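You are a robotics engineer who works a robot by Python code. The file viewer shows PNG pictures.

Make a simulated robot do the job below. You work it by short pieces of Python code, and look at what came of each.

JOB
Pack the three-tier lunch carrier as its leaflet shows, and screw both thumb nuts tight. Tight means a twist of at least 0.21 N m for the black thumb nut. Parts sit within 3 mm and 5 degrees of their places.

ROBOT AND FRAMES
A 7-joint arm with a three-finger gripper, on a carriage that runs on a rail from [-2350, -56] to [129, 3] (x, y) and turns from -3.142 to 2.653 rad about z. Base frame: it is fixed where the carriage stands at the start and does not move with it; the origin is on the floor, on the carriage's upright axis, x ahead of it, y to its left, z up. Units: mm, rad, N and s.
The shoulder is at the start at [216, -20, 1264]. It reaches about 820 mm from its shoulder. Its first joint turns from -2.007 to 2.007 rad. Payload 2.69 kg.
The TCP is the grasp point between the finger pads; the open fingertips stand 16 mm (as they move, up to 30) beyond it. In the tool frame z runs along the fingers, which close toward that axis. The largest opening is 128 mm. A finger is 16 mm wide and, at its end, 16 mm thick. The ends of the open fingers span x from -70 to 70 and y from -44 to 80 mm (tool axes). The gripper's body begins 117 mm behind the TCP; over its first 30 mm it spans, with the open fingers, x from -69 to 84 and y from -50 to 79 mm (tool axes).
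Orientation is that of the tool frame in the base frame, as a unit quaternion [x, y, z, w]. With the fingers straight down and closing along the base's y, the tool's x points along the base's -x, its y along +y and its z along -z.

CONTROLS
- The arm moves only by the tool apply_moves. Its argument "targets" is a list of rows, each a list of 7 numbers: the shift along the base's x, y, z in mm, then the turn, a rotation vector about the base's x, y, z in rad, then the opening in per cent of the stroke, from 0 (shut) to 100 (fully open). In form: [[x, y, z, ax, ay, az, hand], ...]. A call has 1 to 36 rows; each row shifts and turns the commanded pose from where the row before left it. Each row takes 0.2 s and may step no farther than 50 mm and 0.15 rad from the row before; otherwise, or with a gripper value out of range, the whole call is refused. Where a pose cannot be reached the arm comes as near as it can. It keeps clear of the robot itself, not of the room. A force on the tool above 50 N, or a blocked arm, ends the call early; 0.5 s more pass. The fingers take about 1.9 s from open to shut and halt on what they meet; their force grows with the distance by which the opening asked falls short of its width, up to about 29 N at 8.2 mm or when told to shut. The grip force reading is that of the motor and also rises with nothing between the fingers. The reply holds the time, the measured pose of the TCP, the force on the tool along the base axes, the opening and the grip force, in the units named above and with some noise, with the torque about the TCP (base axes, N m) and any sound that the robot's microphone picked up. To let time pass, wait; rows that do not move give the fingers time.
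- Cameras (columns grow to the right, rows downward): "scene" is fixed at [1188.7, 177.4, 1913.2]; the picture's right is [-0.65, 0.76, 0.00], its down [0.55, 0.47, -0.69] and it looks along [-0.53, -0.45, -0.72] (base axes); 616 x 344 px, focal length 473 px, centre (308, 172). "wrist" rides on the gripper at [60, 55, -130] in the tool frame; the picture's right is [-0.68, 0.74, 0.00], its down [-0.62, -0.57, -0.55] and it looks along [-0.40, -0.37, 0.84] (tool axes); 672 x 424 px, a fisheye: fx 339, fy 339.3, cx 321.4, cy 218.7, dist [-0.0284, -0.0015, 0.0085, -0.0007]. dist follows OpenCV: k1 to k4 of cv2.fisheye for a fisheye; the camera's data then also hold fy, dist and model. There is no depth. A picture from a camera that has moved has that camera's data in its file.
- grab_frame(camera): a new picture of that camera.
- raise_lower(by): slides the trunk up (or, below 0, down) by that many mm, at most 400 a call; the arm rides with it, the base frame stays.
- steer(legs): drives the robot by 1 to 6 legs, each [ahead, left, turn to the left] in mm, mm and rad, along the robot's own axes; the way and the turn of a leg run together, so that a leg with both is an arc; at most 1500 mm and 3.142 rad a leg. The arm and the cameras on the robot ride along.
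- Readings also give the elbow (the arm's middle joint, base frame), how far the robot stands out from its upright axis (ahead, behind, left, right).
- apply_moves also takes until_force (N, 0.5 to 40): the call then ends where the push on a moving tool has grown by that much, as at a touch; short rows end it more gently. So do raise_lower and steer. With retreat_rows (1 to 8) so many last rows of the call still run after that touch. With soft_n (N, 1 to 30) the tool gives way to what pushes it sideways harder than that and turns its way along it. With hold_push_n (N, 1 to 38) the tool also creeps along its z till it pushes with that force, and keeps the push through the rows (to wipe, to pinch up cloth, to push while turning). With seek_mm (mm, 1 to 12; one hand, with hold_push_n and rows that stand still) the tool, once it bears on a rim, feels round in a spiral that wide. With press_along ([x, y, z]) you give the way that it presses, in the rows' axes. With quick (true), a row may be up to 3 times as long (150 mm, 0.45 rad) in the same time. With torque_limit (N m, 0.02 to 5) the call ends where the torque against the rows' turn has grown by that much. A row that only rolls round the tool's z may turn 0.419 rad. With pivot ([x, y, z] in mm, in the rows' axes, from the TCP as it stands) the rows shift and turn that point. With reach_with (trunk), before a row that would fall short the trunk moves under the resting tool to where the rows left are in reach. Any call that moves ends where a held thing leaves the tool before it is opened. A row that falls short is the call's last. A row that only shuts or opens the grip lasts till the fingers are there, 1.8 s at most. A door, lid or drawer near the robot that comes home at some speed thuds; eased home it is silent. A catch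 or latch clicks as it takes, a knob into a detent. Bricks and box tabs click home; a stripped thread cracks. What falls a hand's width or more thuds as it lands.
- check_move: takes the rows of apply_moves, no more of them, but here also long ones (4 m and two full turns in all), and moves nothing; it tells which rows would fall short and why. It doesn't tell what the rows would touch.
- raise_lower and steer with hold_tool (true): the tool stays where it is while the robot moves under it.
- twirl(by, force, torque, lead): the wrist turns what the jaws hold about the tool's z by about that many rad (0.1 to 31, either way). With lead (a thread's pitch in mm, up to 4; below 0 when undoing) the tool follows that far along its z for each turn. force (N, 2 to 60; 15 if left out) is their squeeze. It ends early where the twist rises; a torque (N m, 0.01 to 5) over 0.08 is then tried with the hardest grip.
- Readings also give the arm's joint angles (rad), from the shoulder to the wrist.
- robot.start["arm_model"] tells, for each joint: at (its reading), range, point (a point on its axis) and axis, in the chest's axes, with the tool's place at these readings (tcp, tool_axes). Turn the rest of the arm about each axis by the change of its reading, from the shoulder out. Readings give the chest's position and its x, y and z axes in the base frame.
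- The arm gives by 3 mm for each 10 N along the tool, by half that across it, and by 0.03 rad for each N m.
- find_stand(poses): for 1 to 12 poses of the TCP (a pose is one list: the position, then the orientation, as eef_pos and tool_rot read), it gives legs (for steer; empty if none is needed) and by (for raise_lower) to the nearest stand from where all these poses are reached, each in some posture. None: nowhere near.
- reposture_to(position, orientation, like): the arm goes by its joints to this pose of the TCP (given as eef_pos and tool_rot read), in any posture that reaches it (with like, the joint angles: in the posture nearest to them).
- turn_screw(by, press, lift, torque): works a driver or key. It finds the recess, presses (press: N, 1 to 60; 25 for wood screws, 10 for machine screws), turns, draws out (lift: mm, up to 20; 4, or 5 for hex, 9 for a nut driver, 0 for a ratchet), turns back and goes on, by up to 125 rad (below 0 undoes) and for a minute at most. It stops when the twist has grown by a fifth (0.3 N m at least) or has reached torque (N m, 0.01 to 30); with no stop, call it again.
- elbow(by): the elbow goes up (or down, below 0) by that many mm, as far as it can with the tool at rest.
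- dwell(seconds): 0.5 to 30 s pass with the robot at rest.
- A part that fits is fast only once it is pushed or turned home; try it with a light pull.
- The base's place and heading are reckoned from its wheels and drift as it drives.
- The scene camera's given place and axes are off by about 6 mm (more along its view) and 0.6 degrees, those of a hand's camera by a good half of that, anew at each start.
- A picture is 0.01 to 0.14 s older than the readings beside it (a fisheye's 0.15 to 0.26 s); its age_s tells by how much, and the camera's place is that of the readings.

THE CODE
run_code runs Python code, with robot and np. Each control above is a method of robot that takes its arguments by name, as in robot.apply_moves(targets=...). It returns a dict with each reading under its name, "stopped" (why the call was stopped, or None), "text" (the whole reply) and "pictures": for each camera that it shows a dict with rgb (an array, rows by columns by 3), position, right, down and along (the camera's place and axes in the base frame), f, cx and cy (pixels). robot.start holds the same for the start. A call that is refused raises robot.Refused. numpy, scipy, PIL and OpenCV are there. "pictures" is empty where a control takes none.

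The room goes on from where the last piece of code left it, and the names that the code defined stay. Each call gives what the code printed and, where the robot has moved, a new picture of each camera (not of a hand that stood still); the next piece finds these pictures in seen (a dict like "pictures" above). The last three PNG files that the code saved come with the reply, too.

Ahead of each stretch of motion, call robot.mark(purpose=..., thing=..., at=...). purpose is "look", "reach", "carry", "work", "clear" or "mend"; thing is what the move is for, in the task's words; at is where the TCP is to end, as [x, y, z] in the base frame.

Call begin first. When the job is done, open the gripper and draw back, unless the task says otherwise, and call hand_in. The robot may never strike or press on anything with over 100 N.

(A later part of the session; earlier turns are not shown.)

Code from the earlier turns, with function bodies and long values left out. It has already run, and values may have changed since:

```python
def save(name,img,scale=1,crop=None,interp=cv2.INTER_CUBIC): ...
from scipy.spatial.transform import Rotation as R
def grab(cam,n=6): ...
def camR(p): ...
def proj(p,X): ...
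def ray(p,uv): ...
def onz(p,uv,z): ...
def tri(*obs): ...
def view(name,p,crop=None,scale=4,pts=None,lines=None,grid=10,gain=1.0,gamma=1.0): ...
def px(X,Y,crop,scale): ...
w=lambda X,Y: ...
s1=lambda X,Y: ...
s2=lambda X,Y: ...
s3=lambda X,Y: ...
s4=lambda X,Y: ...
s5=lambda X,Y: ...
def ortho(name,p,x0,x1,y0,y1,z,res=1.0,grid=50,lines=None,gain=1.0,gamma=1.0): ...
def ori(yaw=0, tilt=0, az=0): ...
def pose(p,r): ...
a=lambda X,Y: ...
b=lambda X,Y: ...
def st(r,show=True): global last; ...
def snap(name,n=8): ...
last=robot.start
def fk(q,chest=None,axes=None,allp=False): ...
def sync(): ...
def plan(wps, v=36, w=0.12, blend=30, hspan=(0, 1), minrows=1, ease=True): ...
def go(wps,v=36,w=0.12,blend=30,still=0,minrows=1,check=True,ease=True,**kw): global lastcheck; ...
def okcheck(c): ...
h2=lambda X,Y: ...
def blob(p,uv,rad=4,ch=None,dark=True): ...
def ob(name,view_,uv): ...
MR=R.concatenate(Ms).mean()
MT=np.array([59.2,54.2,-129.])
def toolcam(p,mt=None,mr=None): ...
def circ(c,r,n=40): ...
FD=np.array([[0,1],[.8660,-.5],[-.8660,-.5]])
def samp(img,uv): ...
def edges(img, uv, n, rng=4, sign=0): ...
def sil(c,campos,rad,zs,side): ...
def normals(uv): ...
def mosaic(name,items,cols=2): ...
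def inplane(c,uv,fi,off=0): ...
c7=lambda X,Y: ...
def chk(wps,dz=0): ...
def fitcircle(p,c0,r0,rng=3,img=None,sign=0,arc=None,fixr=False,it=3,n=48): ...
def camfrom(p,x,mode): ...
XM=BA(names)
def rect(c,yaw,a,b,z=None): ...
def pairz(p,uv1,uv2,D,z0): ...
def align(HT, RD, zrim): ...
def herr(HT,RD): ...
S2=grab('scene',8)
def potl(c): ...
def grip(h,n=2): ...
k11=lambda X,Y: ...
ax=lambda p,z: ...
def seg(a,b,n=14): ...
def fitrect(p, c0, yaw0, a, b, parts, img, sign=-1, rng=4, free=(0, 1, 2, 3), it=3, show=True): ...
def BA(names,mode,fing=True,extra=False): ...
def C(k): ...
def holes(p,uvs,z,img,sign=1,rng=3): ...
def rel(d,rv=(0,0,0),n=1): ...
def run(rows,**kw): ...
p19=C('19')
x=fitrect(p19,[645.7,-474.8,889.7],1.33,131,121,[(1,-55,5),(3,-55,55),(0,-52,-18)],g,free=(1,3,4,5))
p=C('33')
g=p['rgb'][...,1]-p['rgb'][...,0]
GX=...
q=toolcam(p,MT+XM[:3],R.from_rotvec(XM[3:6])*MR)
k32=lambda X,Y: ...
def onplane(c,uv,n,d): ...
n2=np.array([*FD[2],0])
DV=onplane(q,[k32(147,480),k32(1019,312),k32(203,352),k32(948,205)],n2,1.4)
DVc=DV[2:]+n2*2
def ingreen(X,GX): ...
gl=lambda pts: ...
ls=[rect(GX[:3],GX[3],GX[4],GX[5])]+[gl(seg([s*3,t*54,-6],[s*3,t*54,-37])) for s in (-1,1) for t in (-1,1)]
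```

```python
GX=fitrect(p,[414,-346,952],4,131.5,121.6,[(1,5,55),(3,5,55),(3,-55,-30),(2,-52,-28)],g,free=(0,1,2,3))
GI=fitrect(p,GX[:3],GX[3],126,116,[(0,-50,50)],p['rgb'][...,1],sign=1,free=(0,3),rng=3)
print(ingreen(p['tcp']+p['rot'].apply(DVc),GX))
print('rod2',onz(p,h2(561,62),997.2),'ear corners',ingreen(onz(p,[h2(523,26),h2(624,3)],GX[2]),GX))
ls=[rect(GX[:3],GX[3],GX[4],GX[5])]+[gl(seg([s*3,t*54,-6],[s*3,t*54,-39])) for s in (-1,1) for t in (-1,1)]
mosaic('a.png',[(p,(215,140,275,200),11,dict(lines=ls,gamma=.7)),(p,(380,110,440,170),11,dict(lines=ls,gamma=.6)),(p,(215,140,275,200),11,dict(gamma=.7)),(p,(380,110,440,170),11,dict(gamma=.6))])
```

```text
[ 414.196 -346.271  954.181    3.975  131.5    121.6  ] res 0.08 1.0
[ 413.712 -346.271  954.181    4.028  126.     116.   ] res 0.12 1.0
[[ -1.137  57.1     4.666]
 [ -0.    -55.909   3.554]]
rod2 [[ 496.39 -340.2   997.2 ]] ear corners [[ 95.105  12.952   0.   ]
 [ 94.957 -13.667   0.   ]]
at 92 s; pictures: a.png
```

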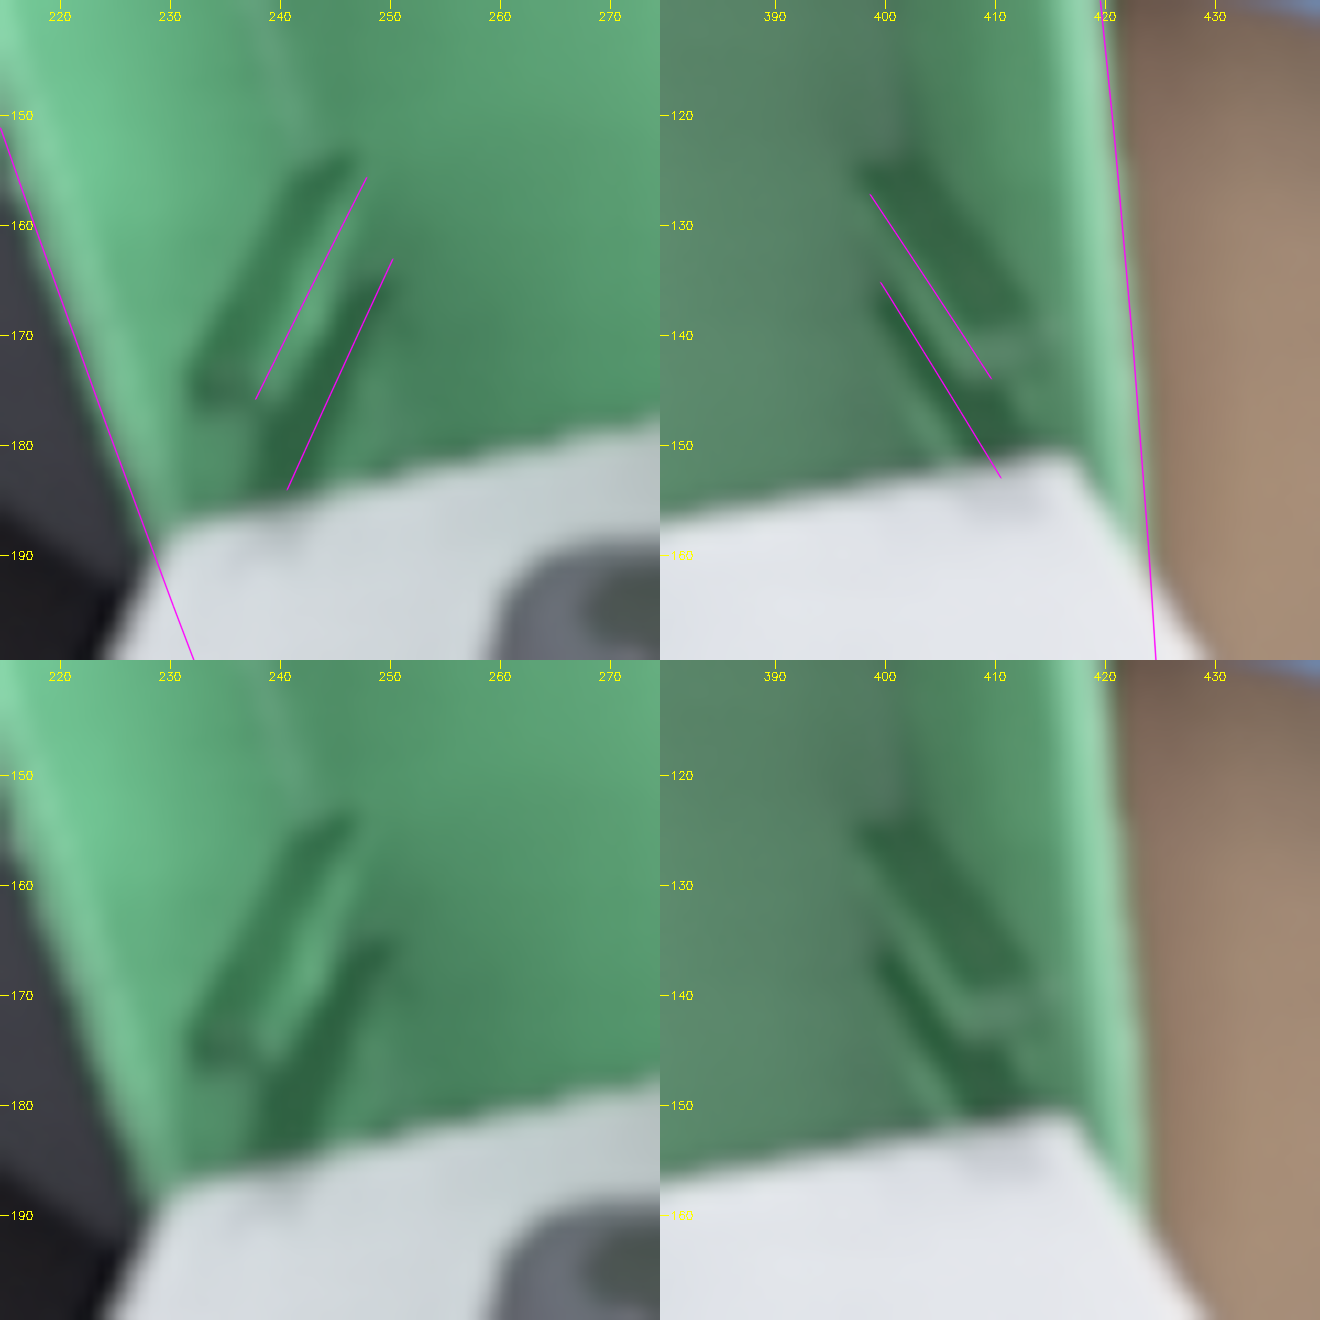

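```python
run(rel([0.4,-0.6,-2],[0,0,-0.009])+rel([0,0,-12],n=6)+rel([0,0,-24],n=6)+rel([0,0,-12],n=6),until_force=4)
st(robot.dwell(seconds=0.5)); print(last['mean force'])
p=snap('34',8); p=C('34'); print(ingreen(p['tcp']+p['rot'].apply(DVc),GX)); view('a.png',p,(150,30,490,290),4,grid=20,gamma=.8)
```

```text
stopped: stopped in row 5: the force on the tool changed by as much as was asked; the commanded pose now lies on the row's line, as far along as the tool got | pos [416.8, -345.5, 1002.9] rot [0.957, 0.29, 0.0, 0.001] F [0.7, 0.4, 0.7] M [0.03, 0.02, -0.01] w 10.0 ff 29.3 q [0.337, -0.524, 0.073, 2.262, -0.253, 0.937, 1.634] {}
stopped: None | pos [417.0, -345.4, 1002.9] rot [0.957, 0.29, 0.0, 0.002] F [-0.3, -0.1, 0.9] M [0.0, 0.01, 0.01] w 10.0 ff 29.2 q [0.335, -0.524, 0.073, 2.262, -0.253, 0.937, 1.634] {}
[0.01, 0.39, 0.05]
[[ -0.324  56.165   0.13 ]
 [ -0.821 -56.852  -0.525]]
at 94 s; pictures: scene, wrist, a.png
```

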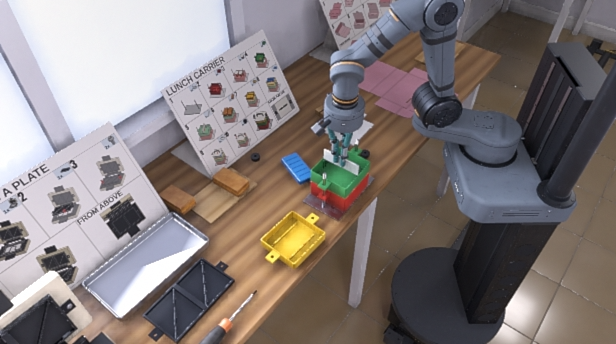

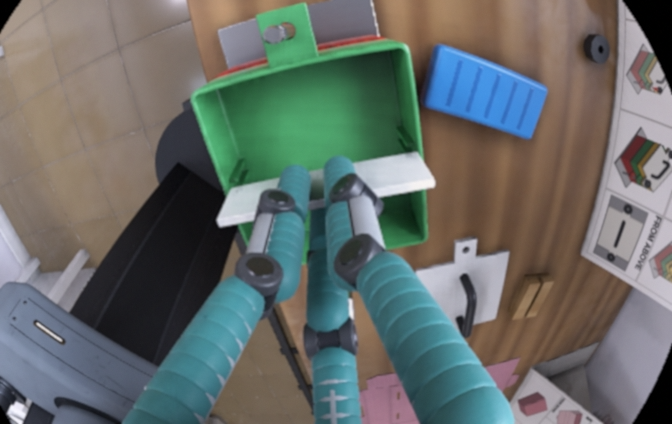

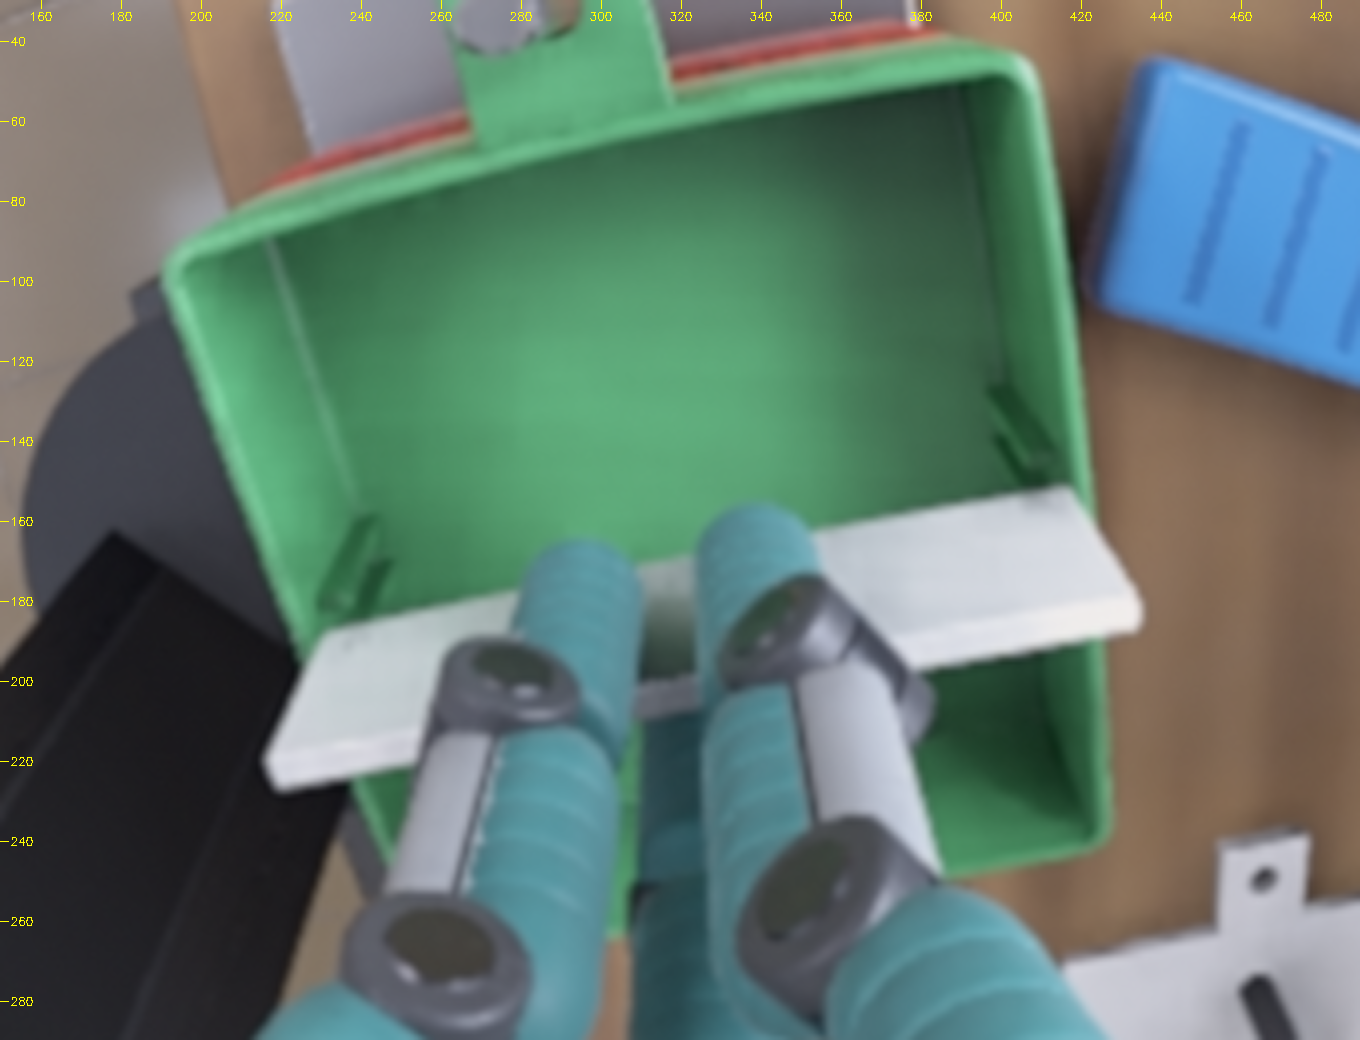

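```python
def fitg(k):
    p=C(k); g=p['rgb'][...,1]-p['rgb'][...,0]
    G=fitrect(p,[414,-346,954],4,131.5,121.6,[(1,8,55),(3,8,55),(3,-55,-33),(2,-52,-28)],g,free=(0,1,2,3),rng=5)
    print(ingreen(p['tcp']+p['rot'].apply(DVc),G)); return G
GX=fitg('34')
```

```text
[ 413.665 -345.801  954.075    3.821  131.5    121.6  ] res 0.11 0.98
[[  0.024  55.66    0.237]
 [ -0.171 -57.358  -0.419]]
at 94 s; pictures: none, as the robot has not moved
```

```python
run(rel([0,0.9,0.3])+rel([0,0,0])+rel([0,0,-10],n=5)+rel([0,0,-24],n=6)+rel([0,0,-10],n=5),until_force=5)
st(robot.dwell(seconds=0.5)); print(last['mean force'])
p=snap('35',8); GX=fitg('35'); view('a.png',p,(130,30,510,320),3.6,grid=20,gamma=.8)
```

```text
stopped: stopped in row 16: the force on the tool changed by as much as was asked; the commanded pose now lies on the row's line, as far along as the tool got | pos [417.7, -343.3, 965.8] rot [0.957, 0.289, -0.001, 0.002] F [0.0, 0.1, 0.5] M [0.02, 0.01, 0.0] w 10.0 ff 28.6 q [0.328, -0.515, 0.161, 2.342, -0.195, 0.738, 1.689] {}
stopped: None | pos [417.7, -343.3, 965.8] rot [0.957, 0.29, -0.001, 0.002] F [0.3, -0.6, 0.7] M [0.04, -0.01, 0.02] w 10.0 ff 29.0 q [0.328, -0.515, 0.161, 2.344, -0.195, 0.738, 1.691] {}
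[-0.19, 0.12, 0.69]
[ 413.521 -345.226  954.308    3.808  131.5    121.6  ] res 0.14 0.87
[[  1.04   56.525 -36.47 ]
 [  0.891 -56.492 -37.186]]
at 99 s; pictures: scene, wrist, a.png
```

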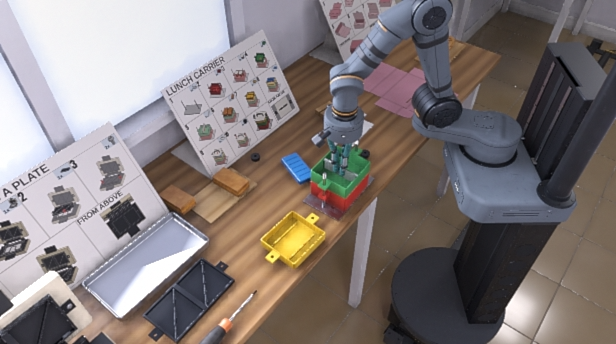

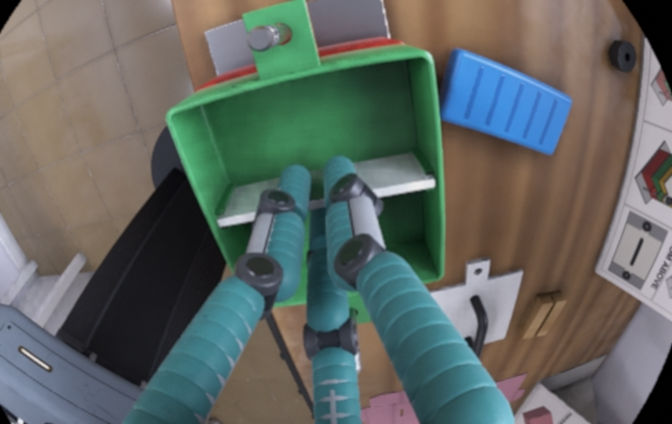

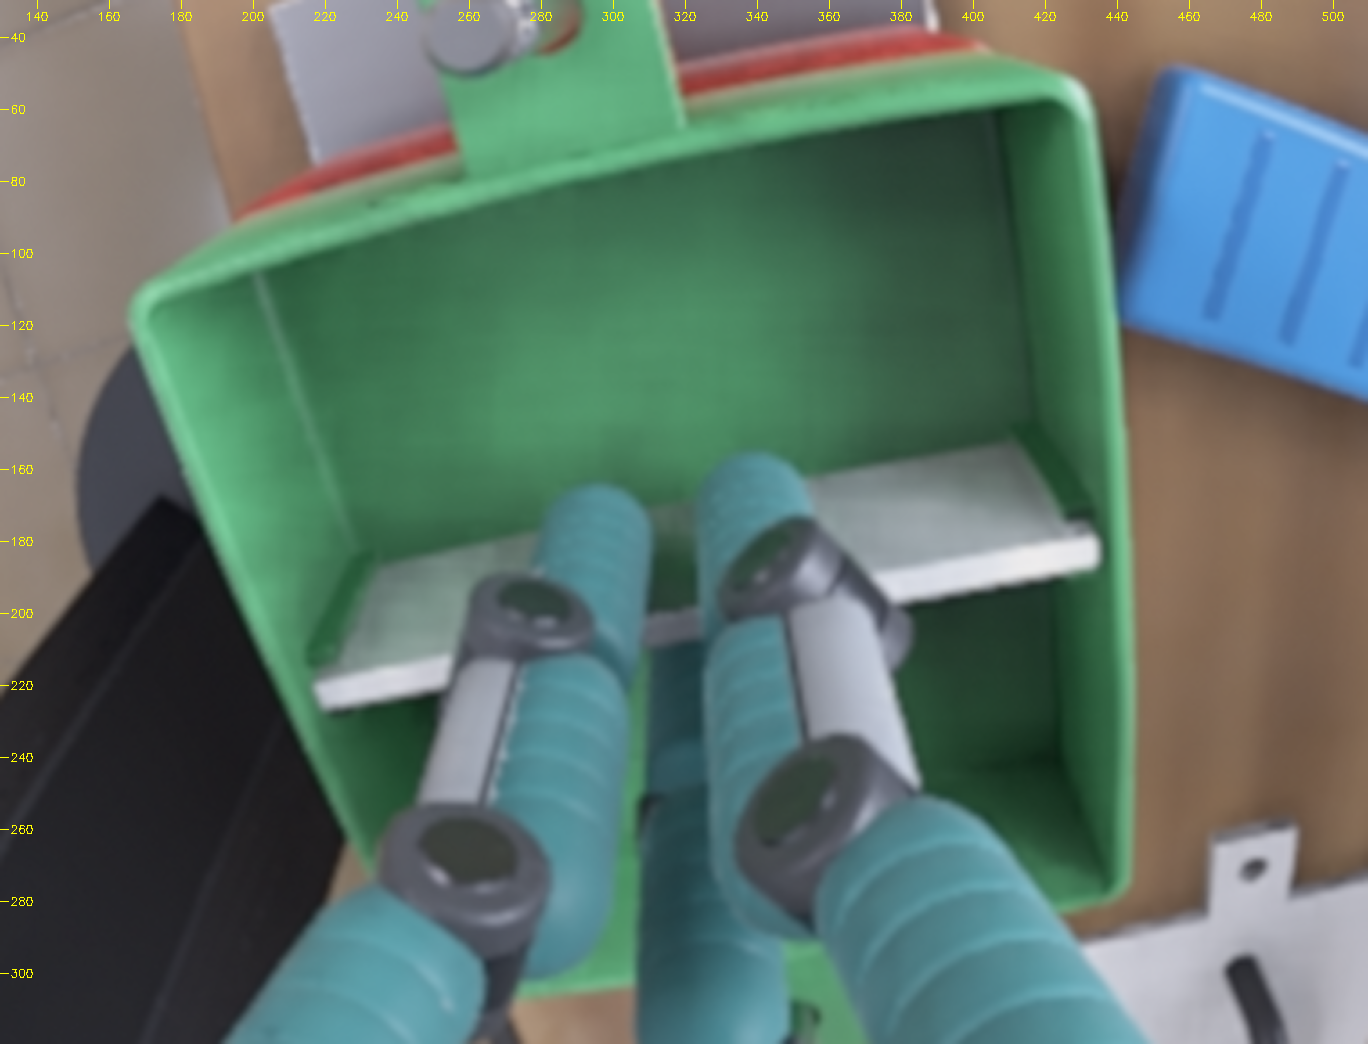

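```python
robot.mark(purpose='clear',thing='divider',at=[418,-344,1010])
grip(22,2); snap('36',6)
for k,parts in [('18',[(2,-55,-18),(2,18,55),(3,-58,-45),(3,-5,45),(0,25,55),(0,-55,-25)]),('9',[(2,-55,-18),(2,18,50),(3,-58,58),(0,-55,-18),(0,16,28)]),('11',[(2,35,55),(3,10,58),(0,-55,-18),(0,16,28)])]:
    p=C(k); red=p['rgb'][...,0]-p['rgb'][...,1]
    fitrect(p,[415,-345,911.5],4,131.5,121.6,parts,red,free=(0,1,2,3))
for k in ['4','5']:
    p=C(k); red=p['rgb'][...,0]-p['rgb'][...,1]
    fitrect(p,[114.5,-347,902],.4,131.5,121.6,[(2,-55,-18),(3,25,58),(0,-55,-18)],red,free=(0,1,2,3))
S4=grab('scene',12); mosaic('a.png',[(S2,(300,160,380,225),9),(S4,(300,160,380,225),9)])
view('b.png',C('30'),(140,0,380,140),6,gamma=.7)
```

```text
stopped: None | pos [417.7, -343.3, 965.8] rot [0.957, 0.29, -0.001, 0.002] F [0.2, 0.5, 0.5] M [0.0, 0.03, 0.02] w 28.0 ff 0.1 q [0.328, -0.515, 0.161, 2.344, -0.195, 0.738, 1.691] {}
[ 415.528 -345.923  911.107    4.018  131.5    121.6  ] res 0.07 0.97
[ 414.063 -345.092  911.53     4.119  131.5    121.6  ] res 0.13 1.0
[ 416.052 -345.088  911.911    4.091  131.5    121.6  ] res 0.14 1.0
[ 114.157 -345.361  903.47     0.615  131.5    121.6  ] res 0.1 0.94
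[ 114.48  -347.475  904.348    0.399  131.5    121.6  ] res 0.07 0.97
at 100 s; pictures: scene, wrist, a.png, b.png
```

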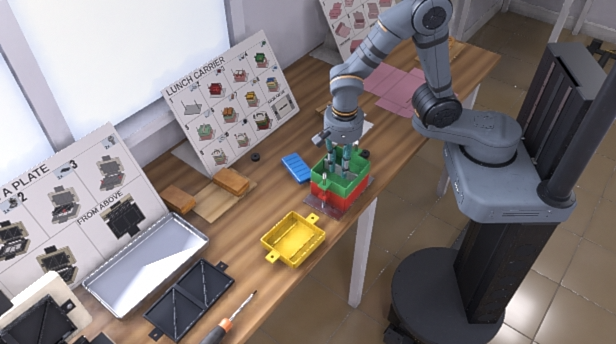

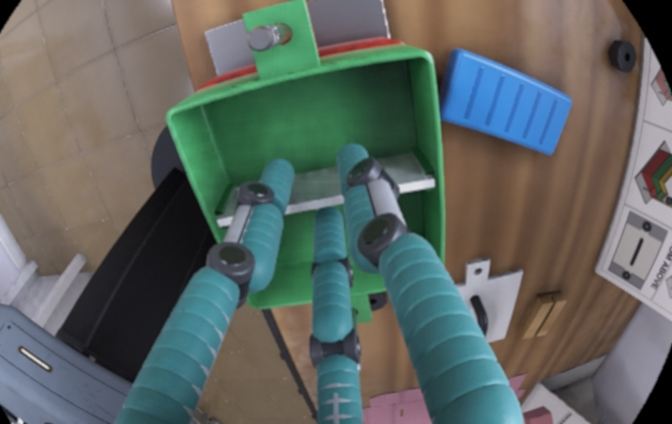

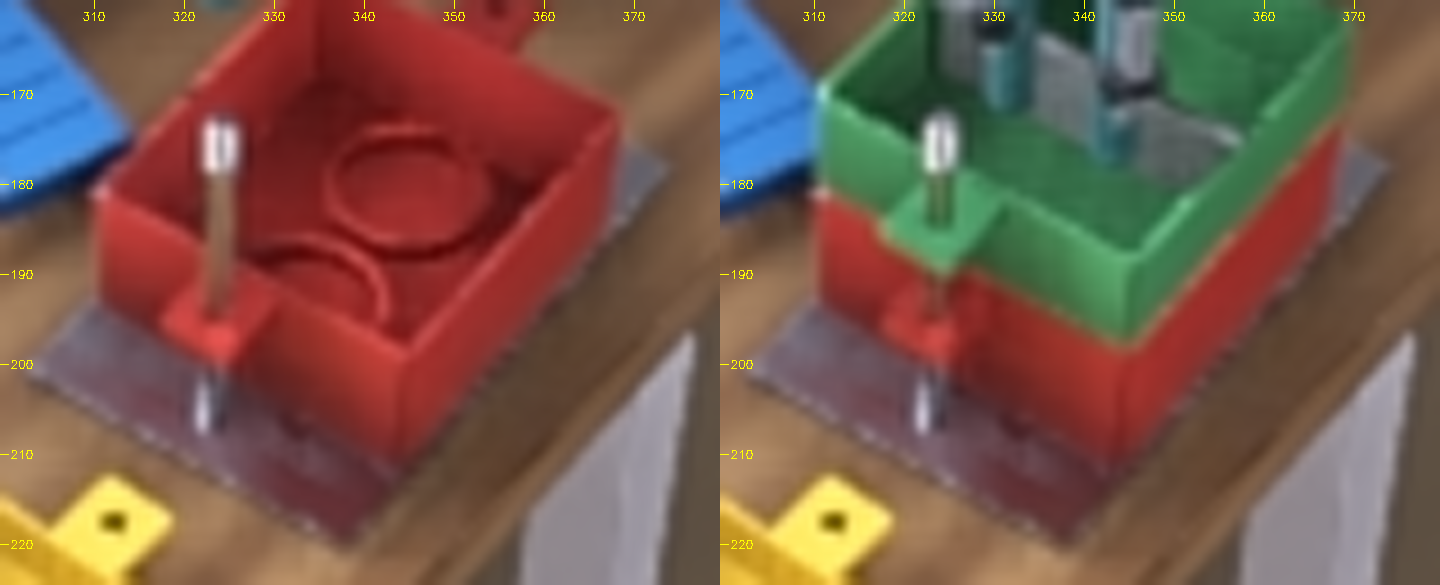

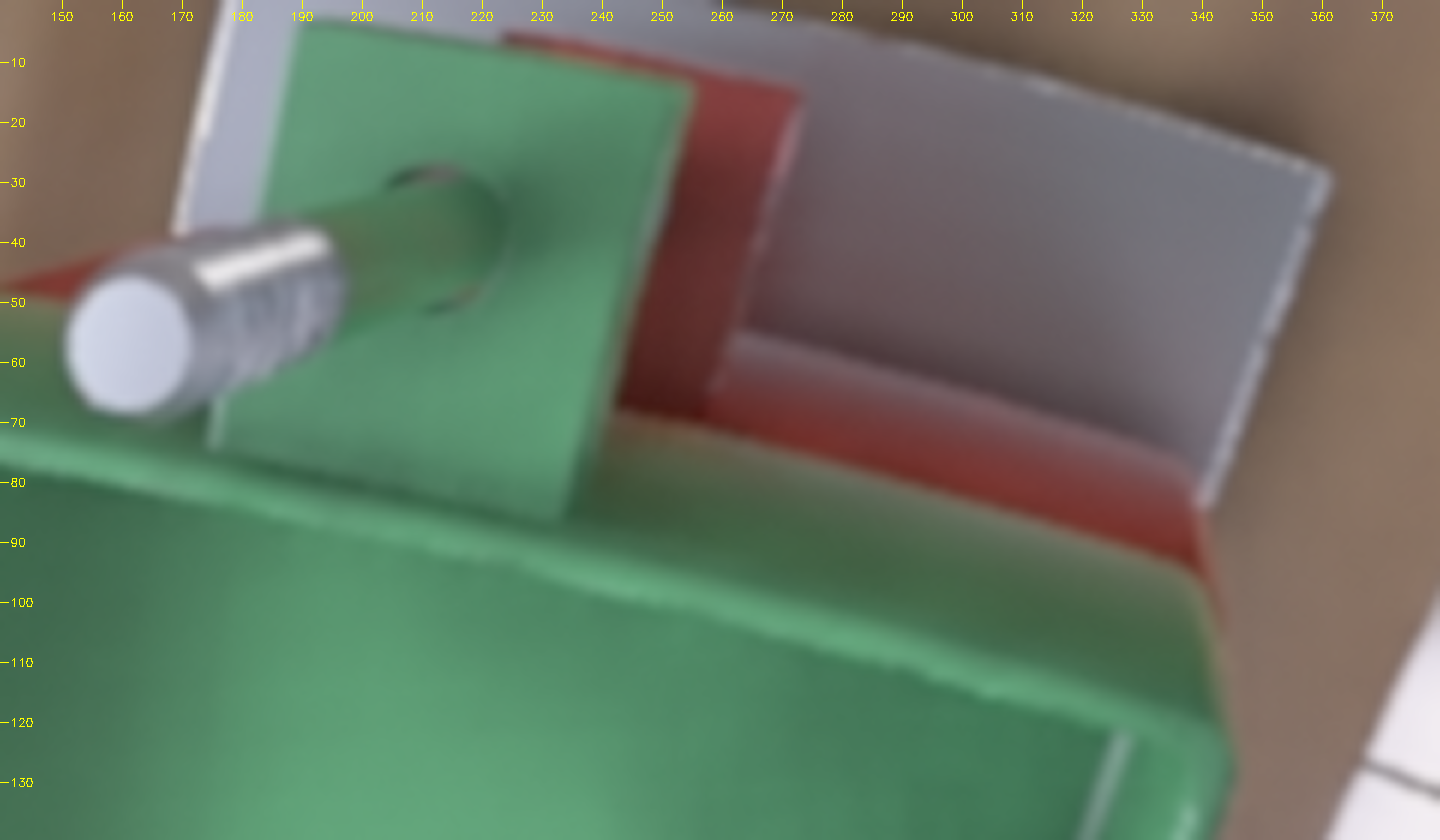

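```python
mosaic('a.png',[(C('1'),(420,150,540,320),4.2,dict(grid=20,gamma=.8)),(C('9'),(530,180,650,350),4.2,dict(grid=20,gamma=.8)),(C('6'),(500,180,620,350),4.2,dict(grid=20,gamma=.8)),(C('19'),(0,150,120,320),4.2,dict(grid=20,gamma=.8)),(C('13'),(530,230,650,400),4.2,dict(grid=20,gamma=.8)),(C('2b'),(400,240,520,410),4.2,dict(grid=20,gamma=.8))],cols=3)
m9=lambda X,Y:px(X,Y,(445,110),3.6); m1=lambda X,Y:px(X-720,Y,(335,55),3.6)
for nm,o in {'s1 nl':[('9',m9(190,577)),('1',m1(858,456)),('19',h2(208,62)),('20',h2(133,90))],'s1 nr':[('9',m9(335,541)),('1',m1(999,446)),('19',h2(199,228)),('20',h2(133,286))],'s1 fl':[('9',m9(152,787)),('1',m1(865,685)),('6',h2(939,595))],'s1 fr':[('9',m9(284,751)),('1',m1(992,673)),('6',h2(1002,582)),('13',h2(1187,632))],
 'board nl':[('9',m9(81,502)),('1',m1(778,401)),('13',h2(1203,411))],'board fl':[('9',m9(49,751)),('1',m1(783,655)),('13',h2(1077,581))]}.items(): print(nm,*tri(*[(C(k),uv) for k,uv in o]))
sync()
for t in (3,4,5,6,7,8):
    print(t,chk([([418,-344,1030],),([560,-560,1000],ori(-146,t,-86)),([594.5,-597,950],),([594.5,-597,908],)])[:110])
```

```text
s1 nl [ 577.12  -554.124  887.511] [0.5, 1.61, 0.93, 0.59]
s1 nr [ 627.95  -550.916  887.097] [0.99, 1.48, 0.81, 0.56]
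s1 fl [ 586.886 -655.244  884.282] [1.04, 0.23, 0.95]
s1 fr [ 635.324 -646.111  890.534] [0.88, 1.05, 0.96, 0.89]
board nl [ 552.672 -547.506  855.793] [0.43, 1.26, 1.38]
board fl [ 556.146 -658.745  857.904] [0.44, 0.49, 0.48]
3 would fall short: row 3, 4 (row 3: the arm is stretched; short by 24.0 mm and 0.0 rad; no clear posture reache
4 would fall short: row 3, 4 (row 3: the arm is stretched; short by 19.0 mm and 0.0 rad; no clear posture reache
5 would fall short: row 3 (row 3: the arm is stretched; short by 12.0 mm and 0.0 rad; another posture of the arm
6 every row is in reach
7 every row is in reach
8 every row is in reach
at 100 s; pictures: scene, wrist, a.png
```

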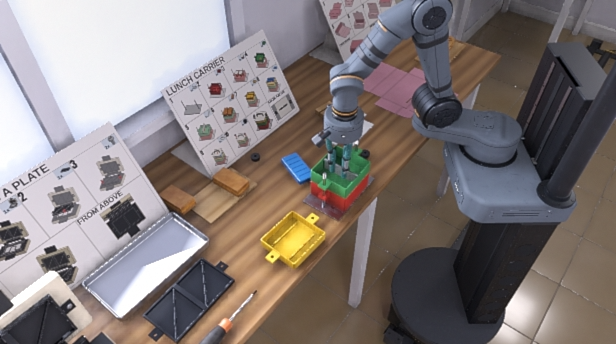

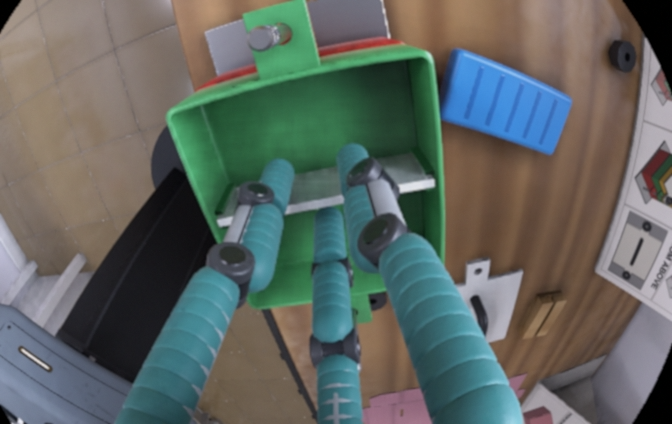

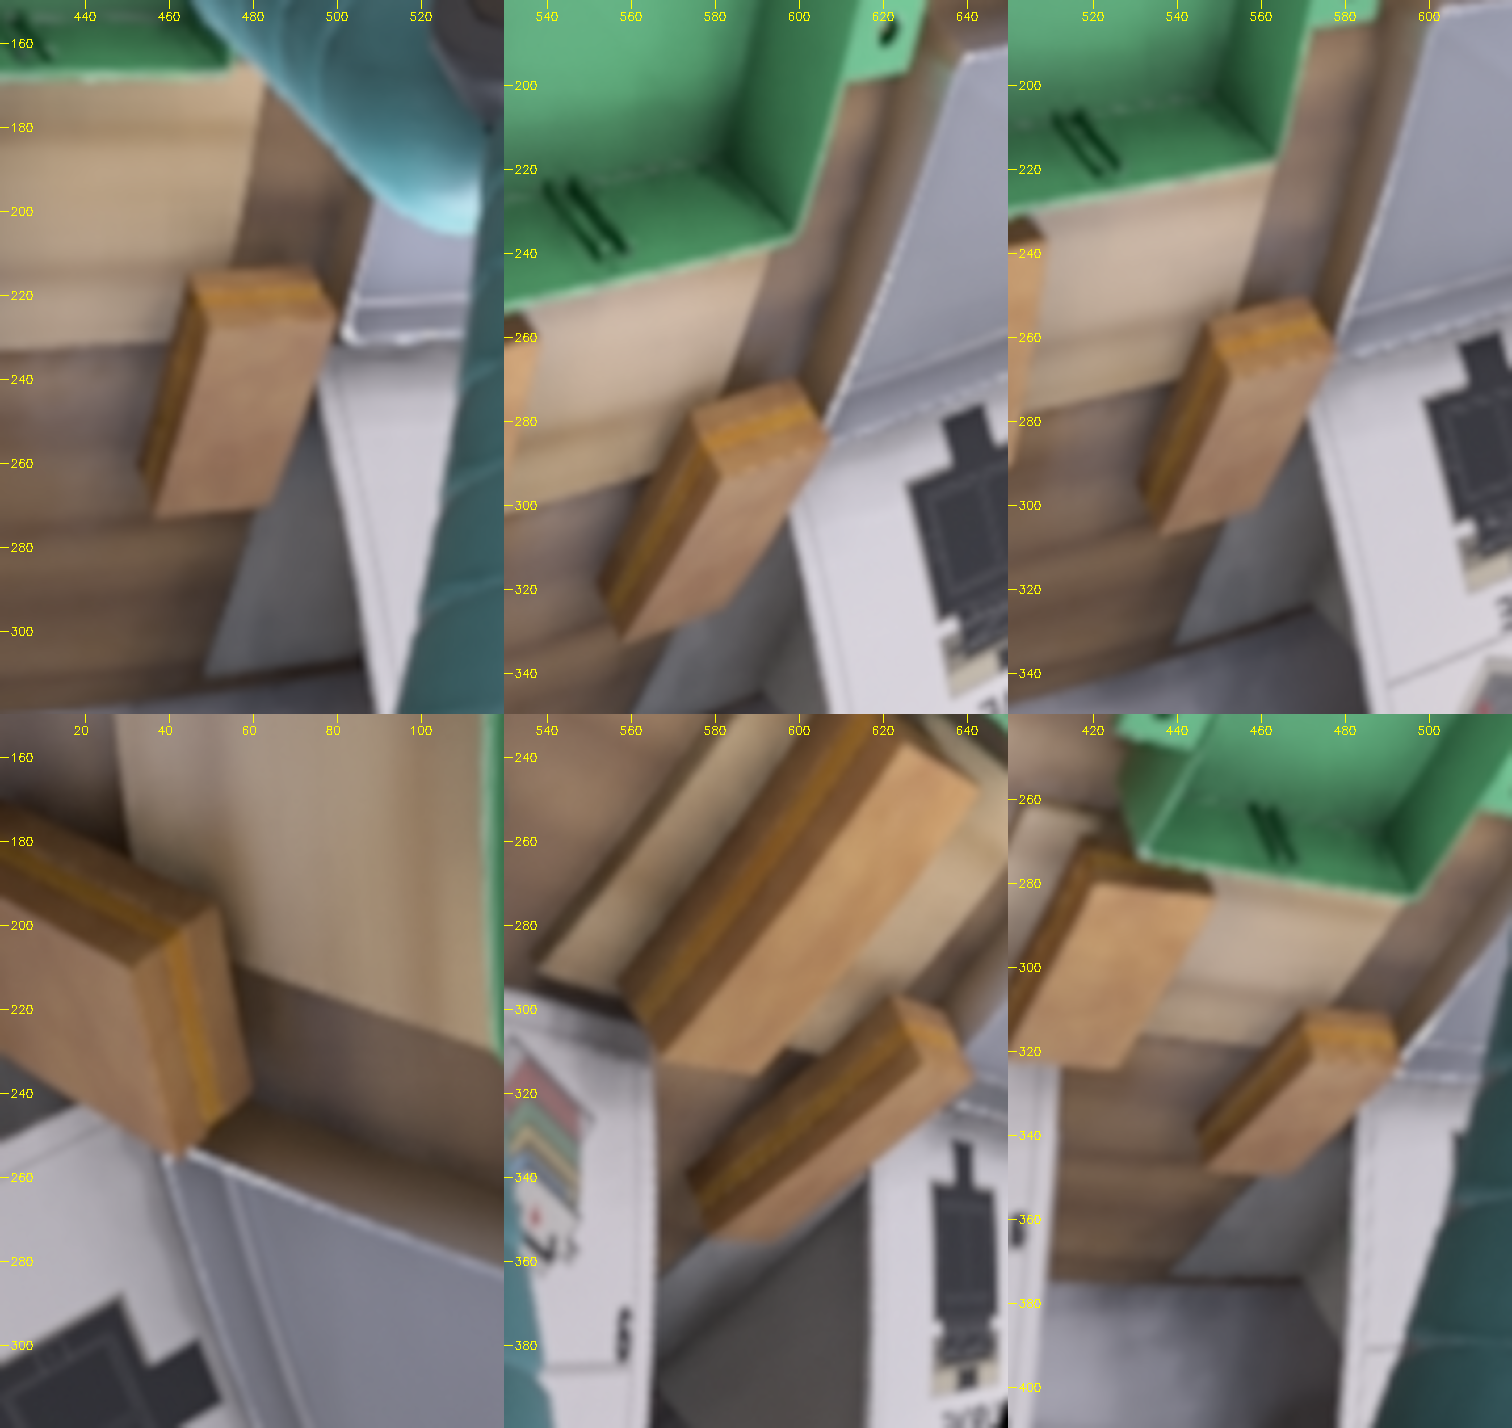

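```python
mm=lambda i,X,Y:px(X-504*(i%3),Y-714*(i//3),[(420,150),(530,180),(500,180),(0,150),(530,230),(400,240)][i],4.2); ks=['1','9','6','19','13','2b']
S2P={}
for nm,o in {'tnl':[(0,213,320),(1,722,476),(2,1234,381),(3,131,968),(4,921,1060),(5,1320,1058)],'tnr':[(0,337,311),(1,832,436),(2,1338,352),(3,176,1162),(4,976,1079),(5,1404,1060)],'tfl':[(0,153,518),(1,620,641),(2,1160,537),(4,708,1238),(5,1205,1170)],'tfr':[(0,271,507),(1,724,608),(2,1255,511),(4,778,1244),(5,1284,1175)],'bnl':[(0,190,275),(1,690,413),(2,1208,322),(3,214,901),(4,893,995),(5,1306,1014)],'bfl':[(0,137,467),(1,597,584),(2,1139,483),(4,686,1180)],'tray':[(0,343,338),(3,172,1150),(5,1397,1074)],'leaf back':[(0,204,678),(2,1172,648),(4,660,1282),(5,1168,1273)]}.items():
    S2P[nm]=tri(*[(C(ks[i]),mm(i,X,Y)) for i,X,Y in o]); print(nm,*S2P[nm])
robot.mark(purpose='reach',thing='first sandwich',at=[595,-598,906])
go([([417.7,-343.5,1005],),([440,-450,1005],ori(-128),35),([580,-575,975],ori(-85.5,6,-85.5),68),([595.5,-598,932],None,69)],v=30,w=0.13,blend=22,still=3)
p=snap('37',8); p=C('37'); print(p['tcp']); view('a.png',p,None,2,grid=50,lines=[rect([606.7,-601.5,887.3],4.5,51,98)])
```

```text
tnl [ 725.436 -625.909  889.59 ] [2.55, 1.04, 1.35, 1.63, 1.01, 2.39]
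tnr [ 774.421 -622.313  891.231] [2.36, 0.31, 0.89, 2.56, 1.52, 2.36]
tfl [ 729.037 -723.697  878.41 ] [0.29, 0.73, 0.1, 0.46, 1.16]
tfr [ 777.258 -719.771  881.317] [1.96, 0.37, 0.68, 1.11, 1.79]
bnl [ 724.967 -621.793  864.961] [1.11, 0.51, 1.15, 1.76, 0.57, 2.35]
bfl [ 729.274 -720.246  852.878] [0.75, 0.26, 1.51, 2.14]
tray [ 787.588 -638.634  880.956] [0.18, 0.48, 0.52]
leaf back [ 747.898 -776.187  895.366] [20.59, 4.92, 30.39, 11.53]
stopped: None | pos [593.8, -599.8, 929.8] rot [0.678, 0.734, -0.035, 0.038] F [0.0, -0.2, 0.1] M [-0.02, 0.02, 0.02] w 87.6 ff 0.1 q [0.003, 0.037, 1.325, 0.255, -0.611, 1.78, 0.04] {}
[ 594.447 -599.051  930.397]
at 103 s; pictures: scene, wrist, a.png
```

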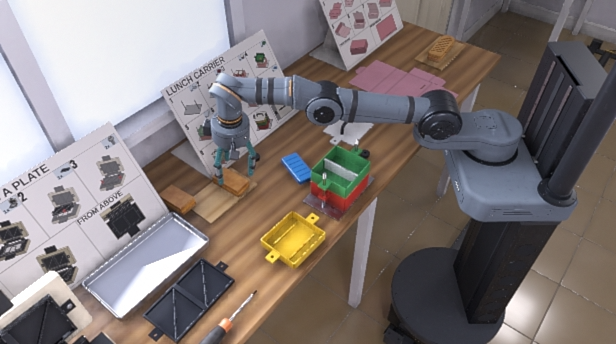

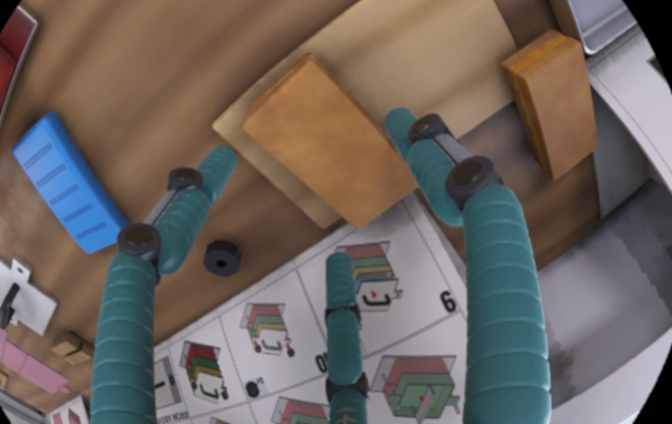

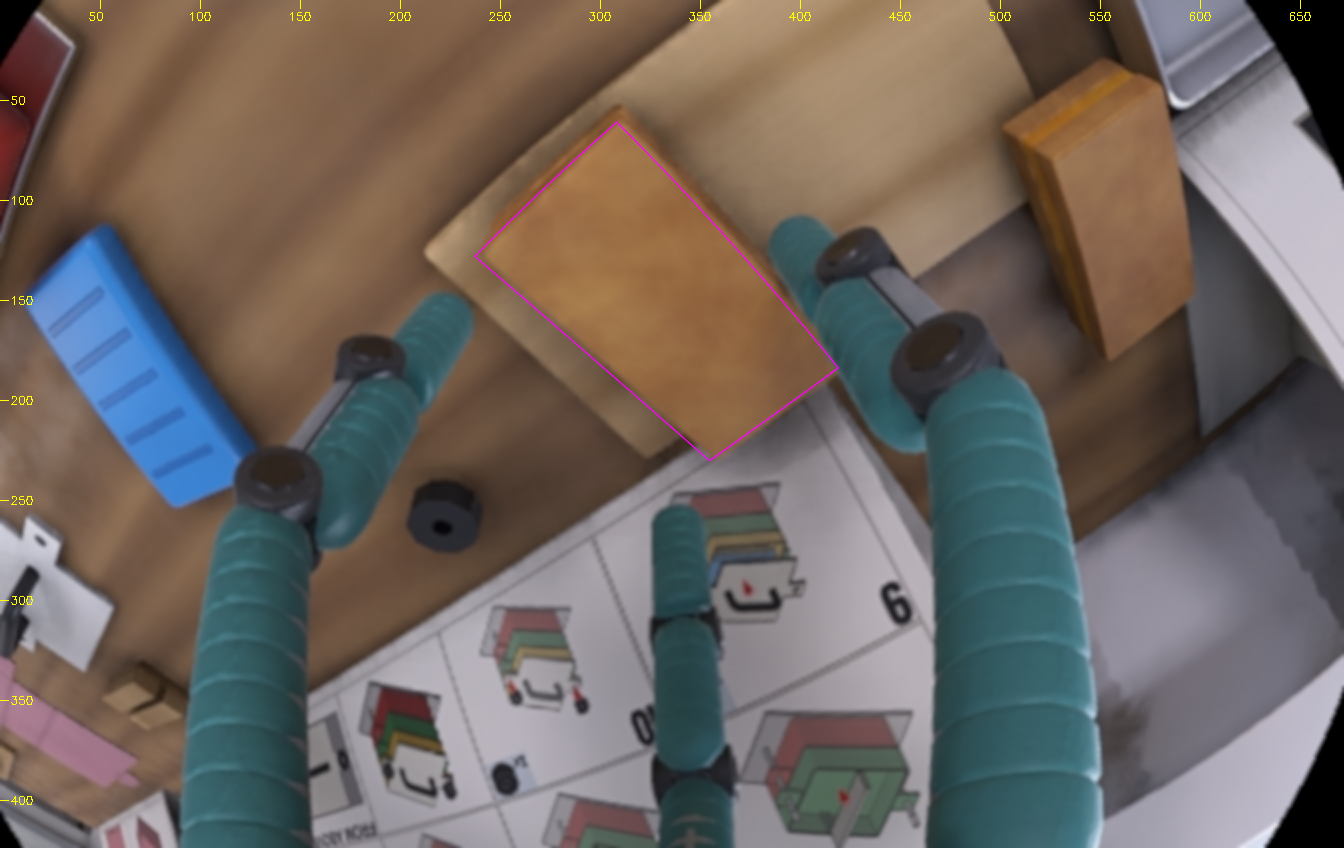

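```python
go([([596,-598,907.5],)],v=10,still=1)
grip(53,2)
p=snap('38',6); p=C('38'); print(p['tcp']); view('a.png',p,(150,20,520,300),3.6,grid=20,lines=[rect([606.7,-601.5,887.3],4.5,51,98)])
```

```text
stopped: None | pos [593.6, -599.5, 906.4] rot [0.678, 0.733, -0.035, 0.035] F [-0.2, 0.5, -1.1] M [-0.01, -0.01, -0.02] w 87.6 ff 0.1 q [-0.094, 0.162, 1.318, 0.379, -0.543, 1.628, 0.084] {}
stopped: None | pos [593.9, -599.3, 906.9] rot [0.678, 0.733, -0.035, 0.037] F [-0.4, -0.3, -0.1] M [0.0, -0.02, 0.02] w 74.4 ff 17.4 q [-0.096, 0.164, 1.316, 0.379, -0.541, 1.627, 0.084] {}
[ 594.112 -598.878  905.943]
at 106 s; pictures: scene, wrist, a.png
```

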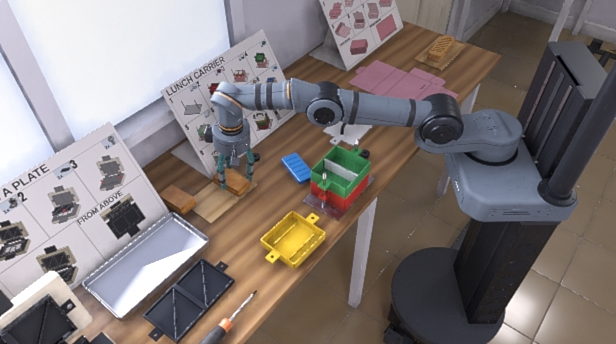

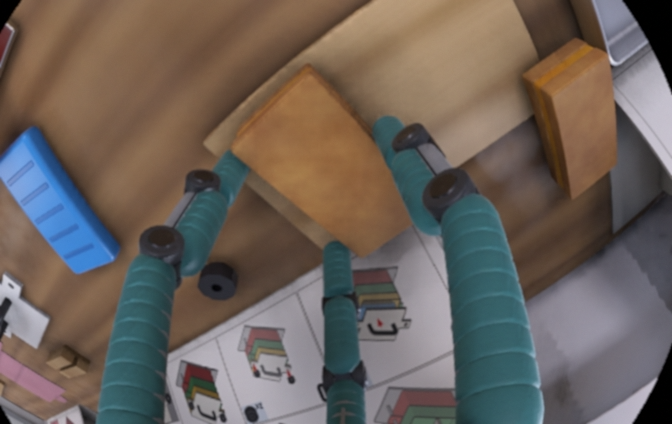

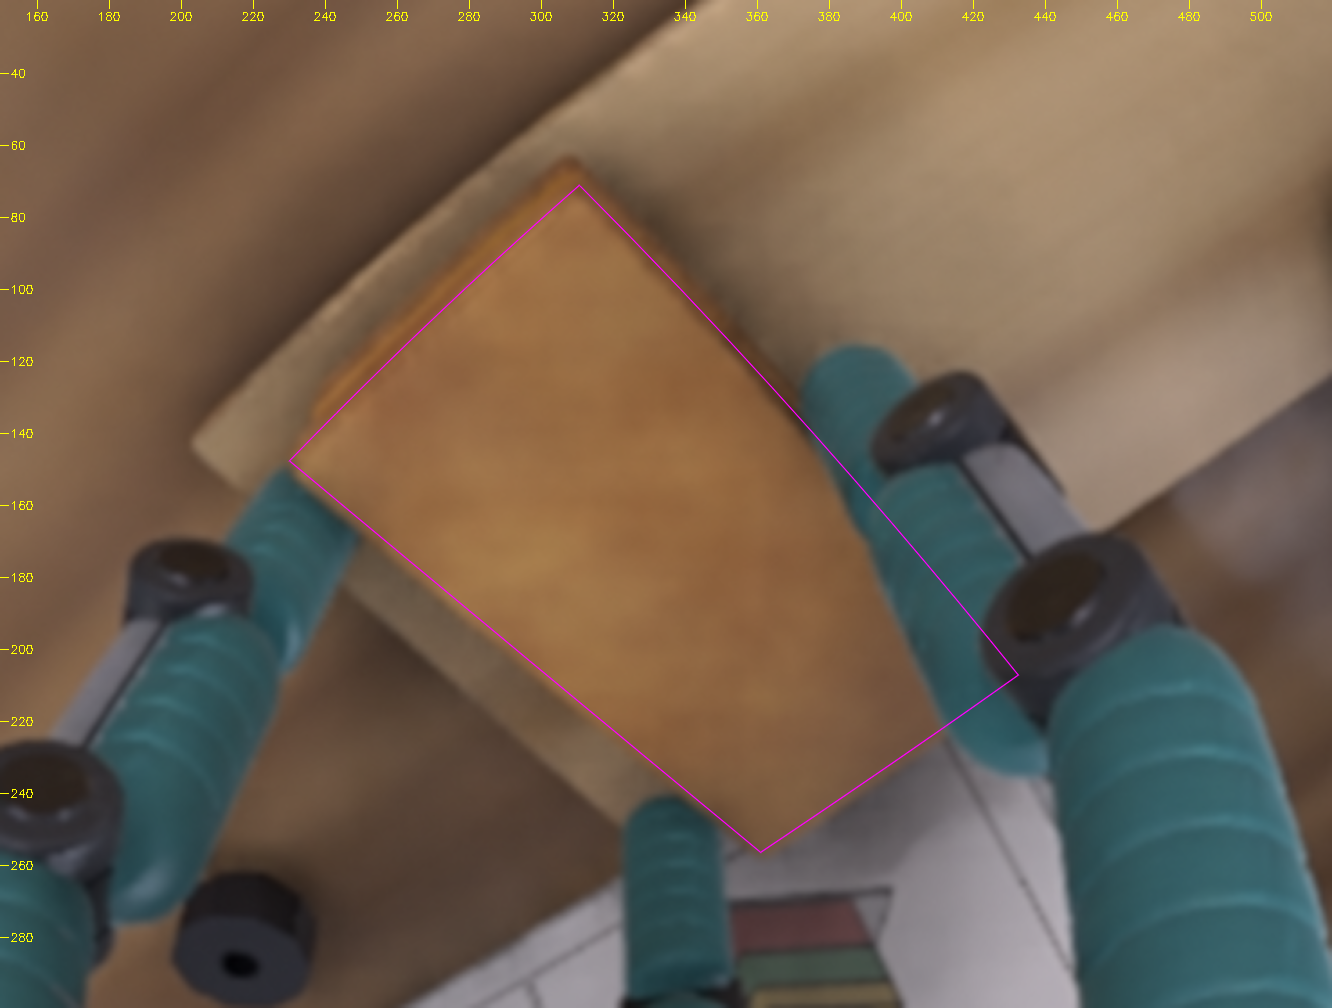

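```python
robot.mark(purpose='carry',thing='first sandwich',at=[370,-345,988])
go([([592,-592,945],),([440,-490,1020],),([388,-352,1020],ori(-86,6,-86)),([370.5,-344.6,1010],)],v=27,blend=22,still=3)
p=snap('39',8); p=C('39'); print(p['tcp']); view('a.png',p,None,2,grid=50,lines=[rect(GX[:3],GX[3],GX[4],GX[5])])
```

```text
stopped: None | pos [370.5, -345.7, 1008.4] rot [0.68, 0.731, -0.035, 0.035] F [-1.4, 0.1, -0.8] M [0.0, 0.01, 0.0] w 74.4 ff 16.6 q [-1.194, 1.738, 0.325, 1.906, -0.267, 0.946, -0.147] {}
[ 370.106 -346.143 1008.402]
at 110 s; pictures: scene, wrist, a.png
```

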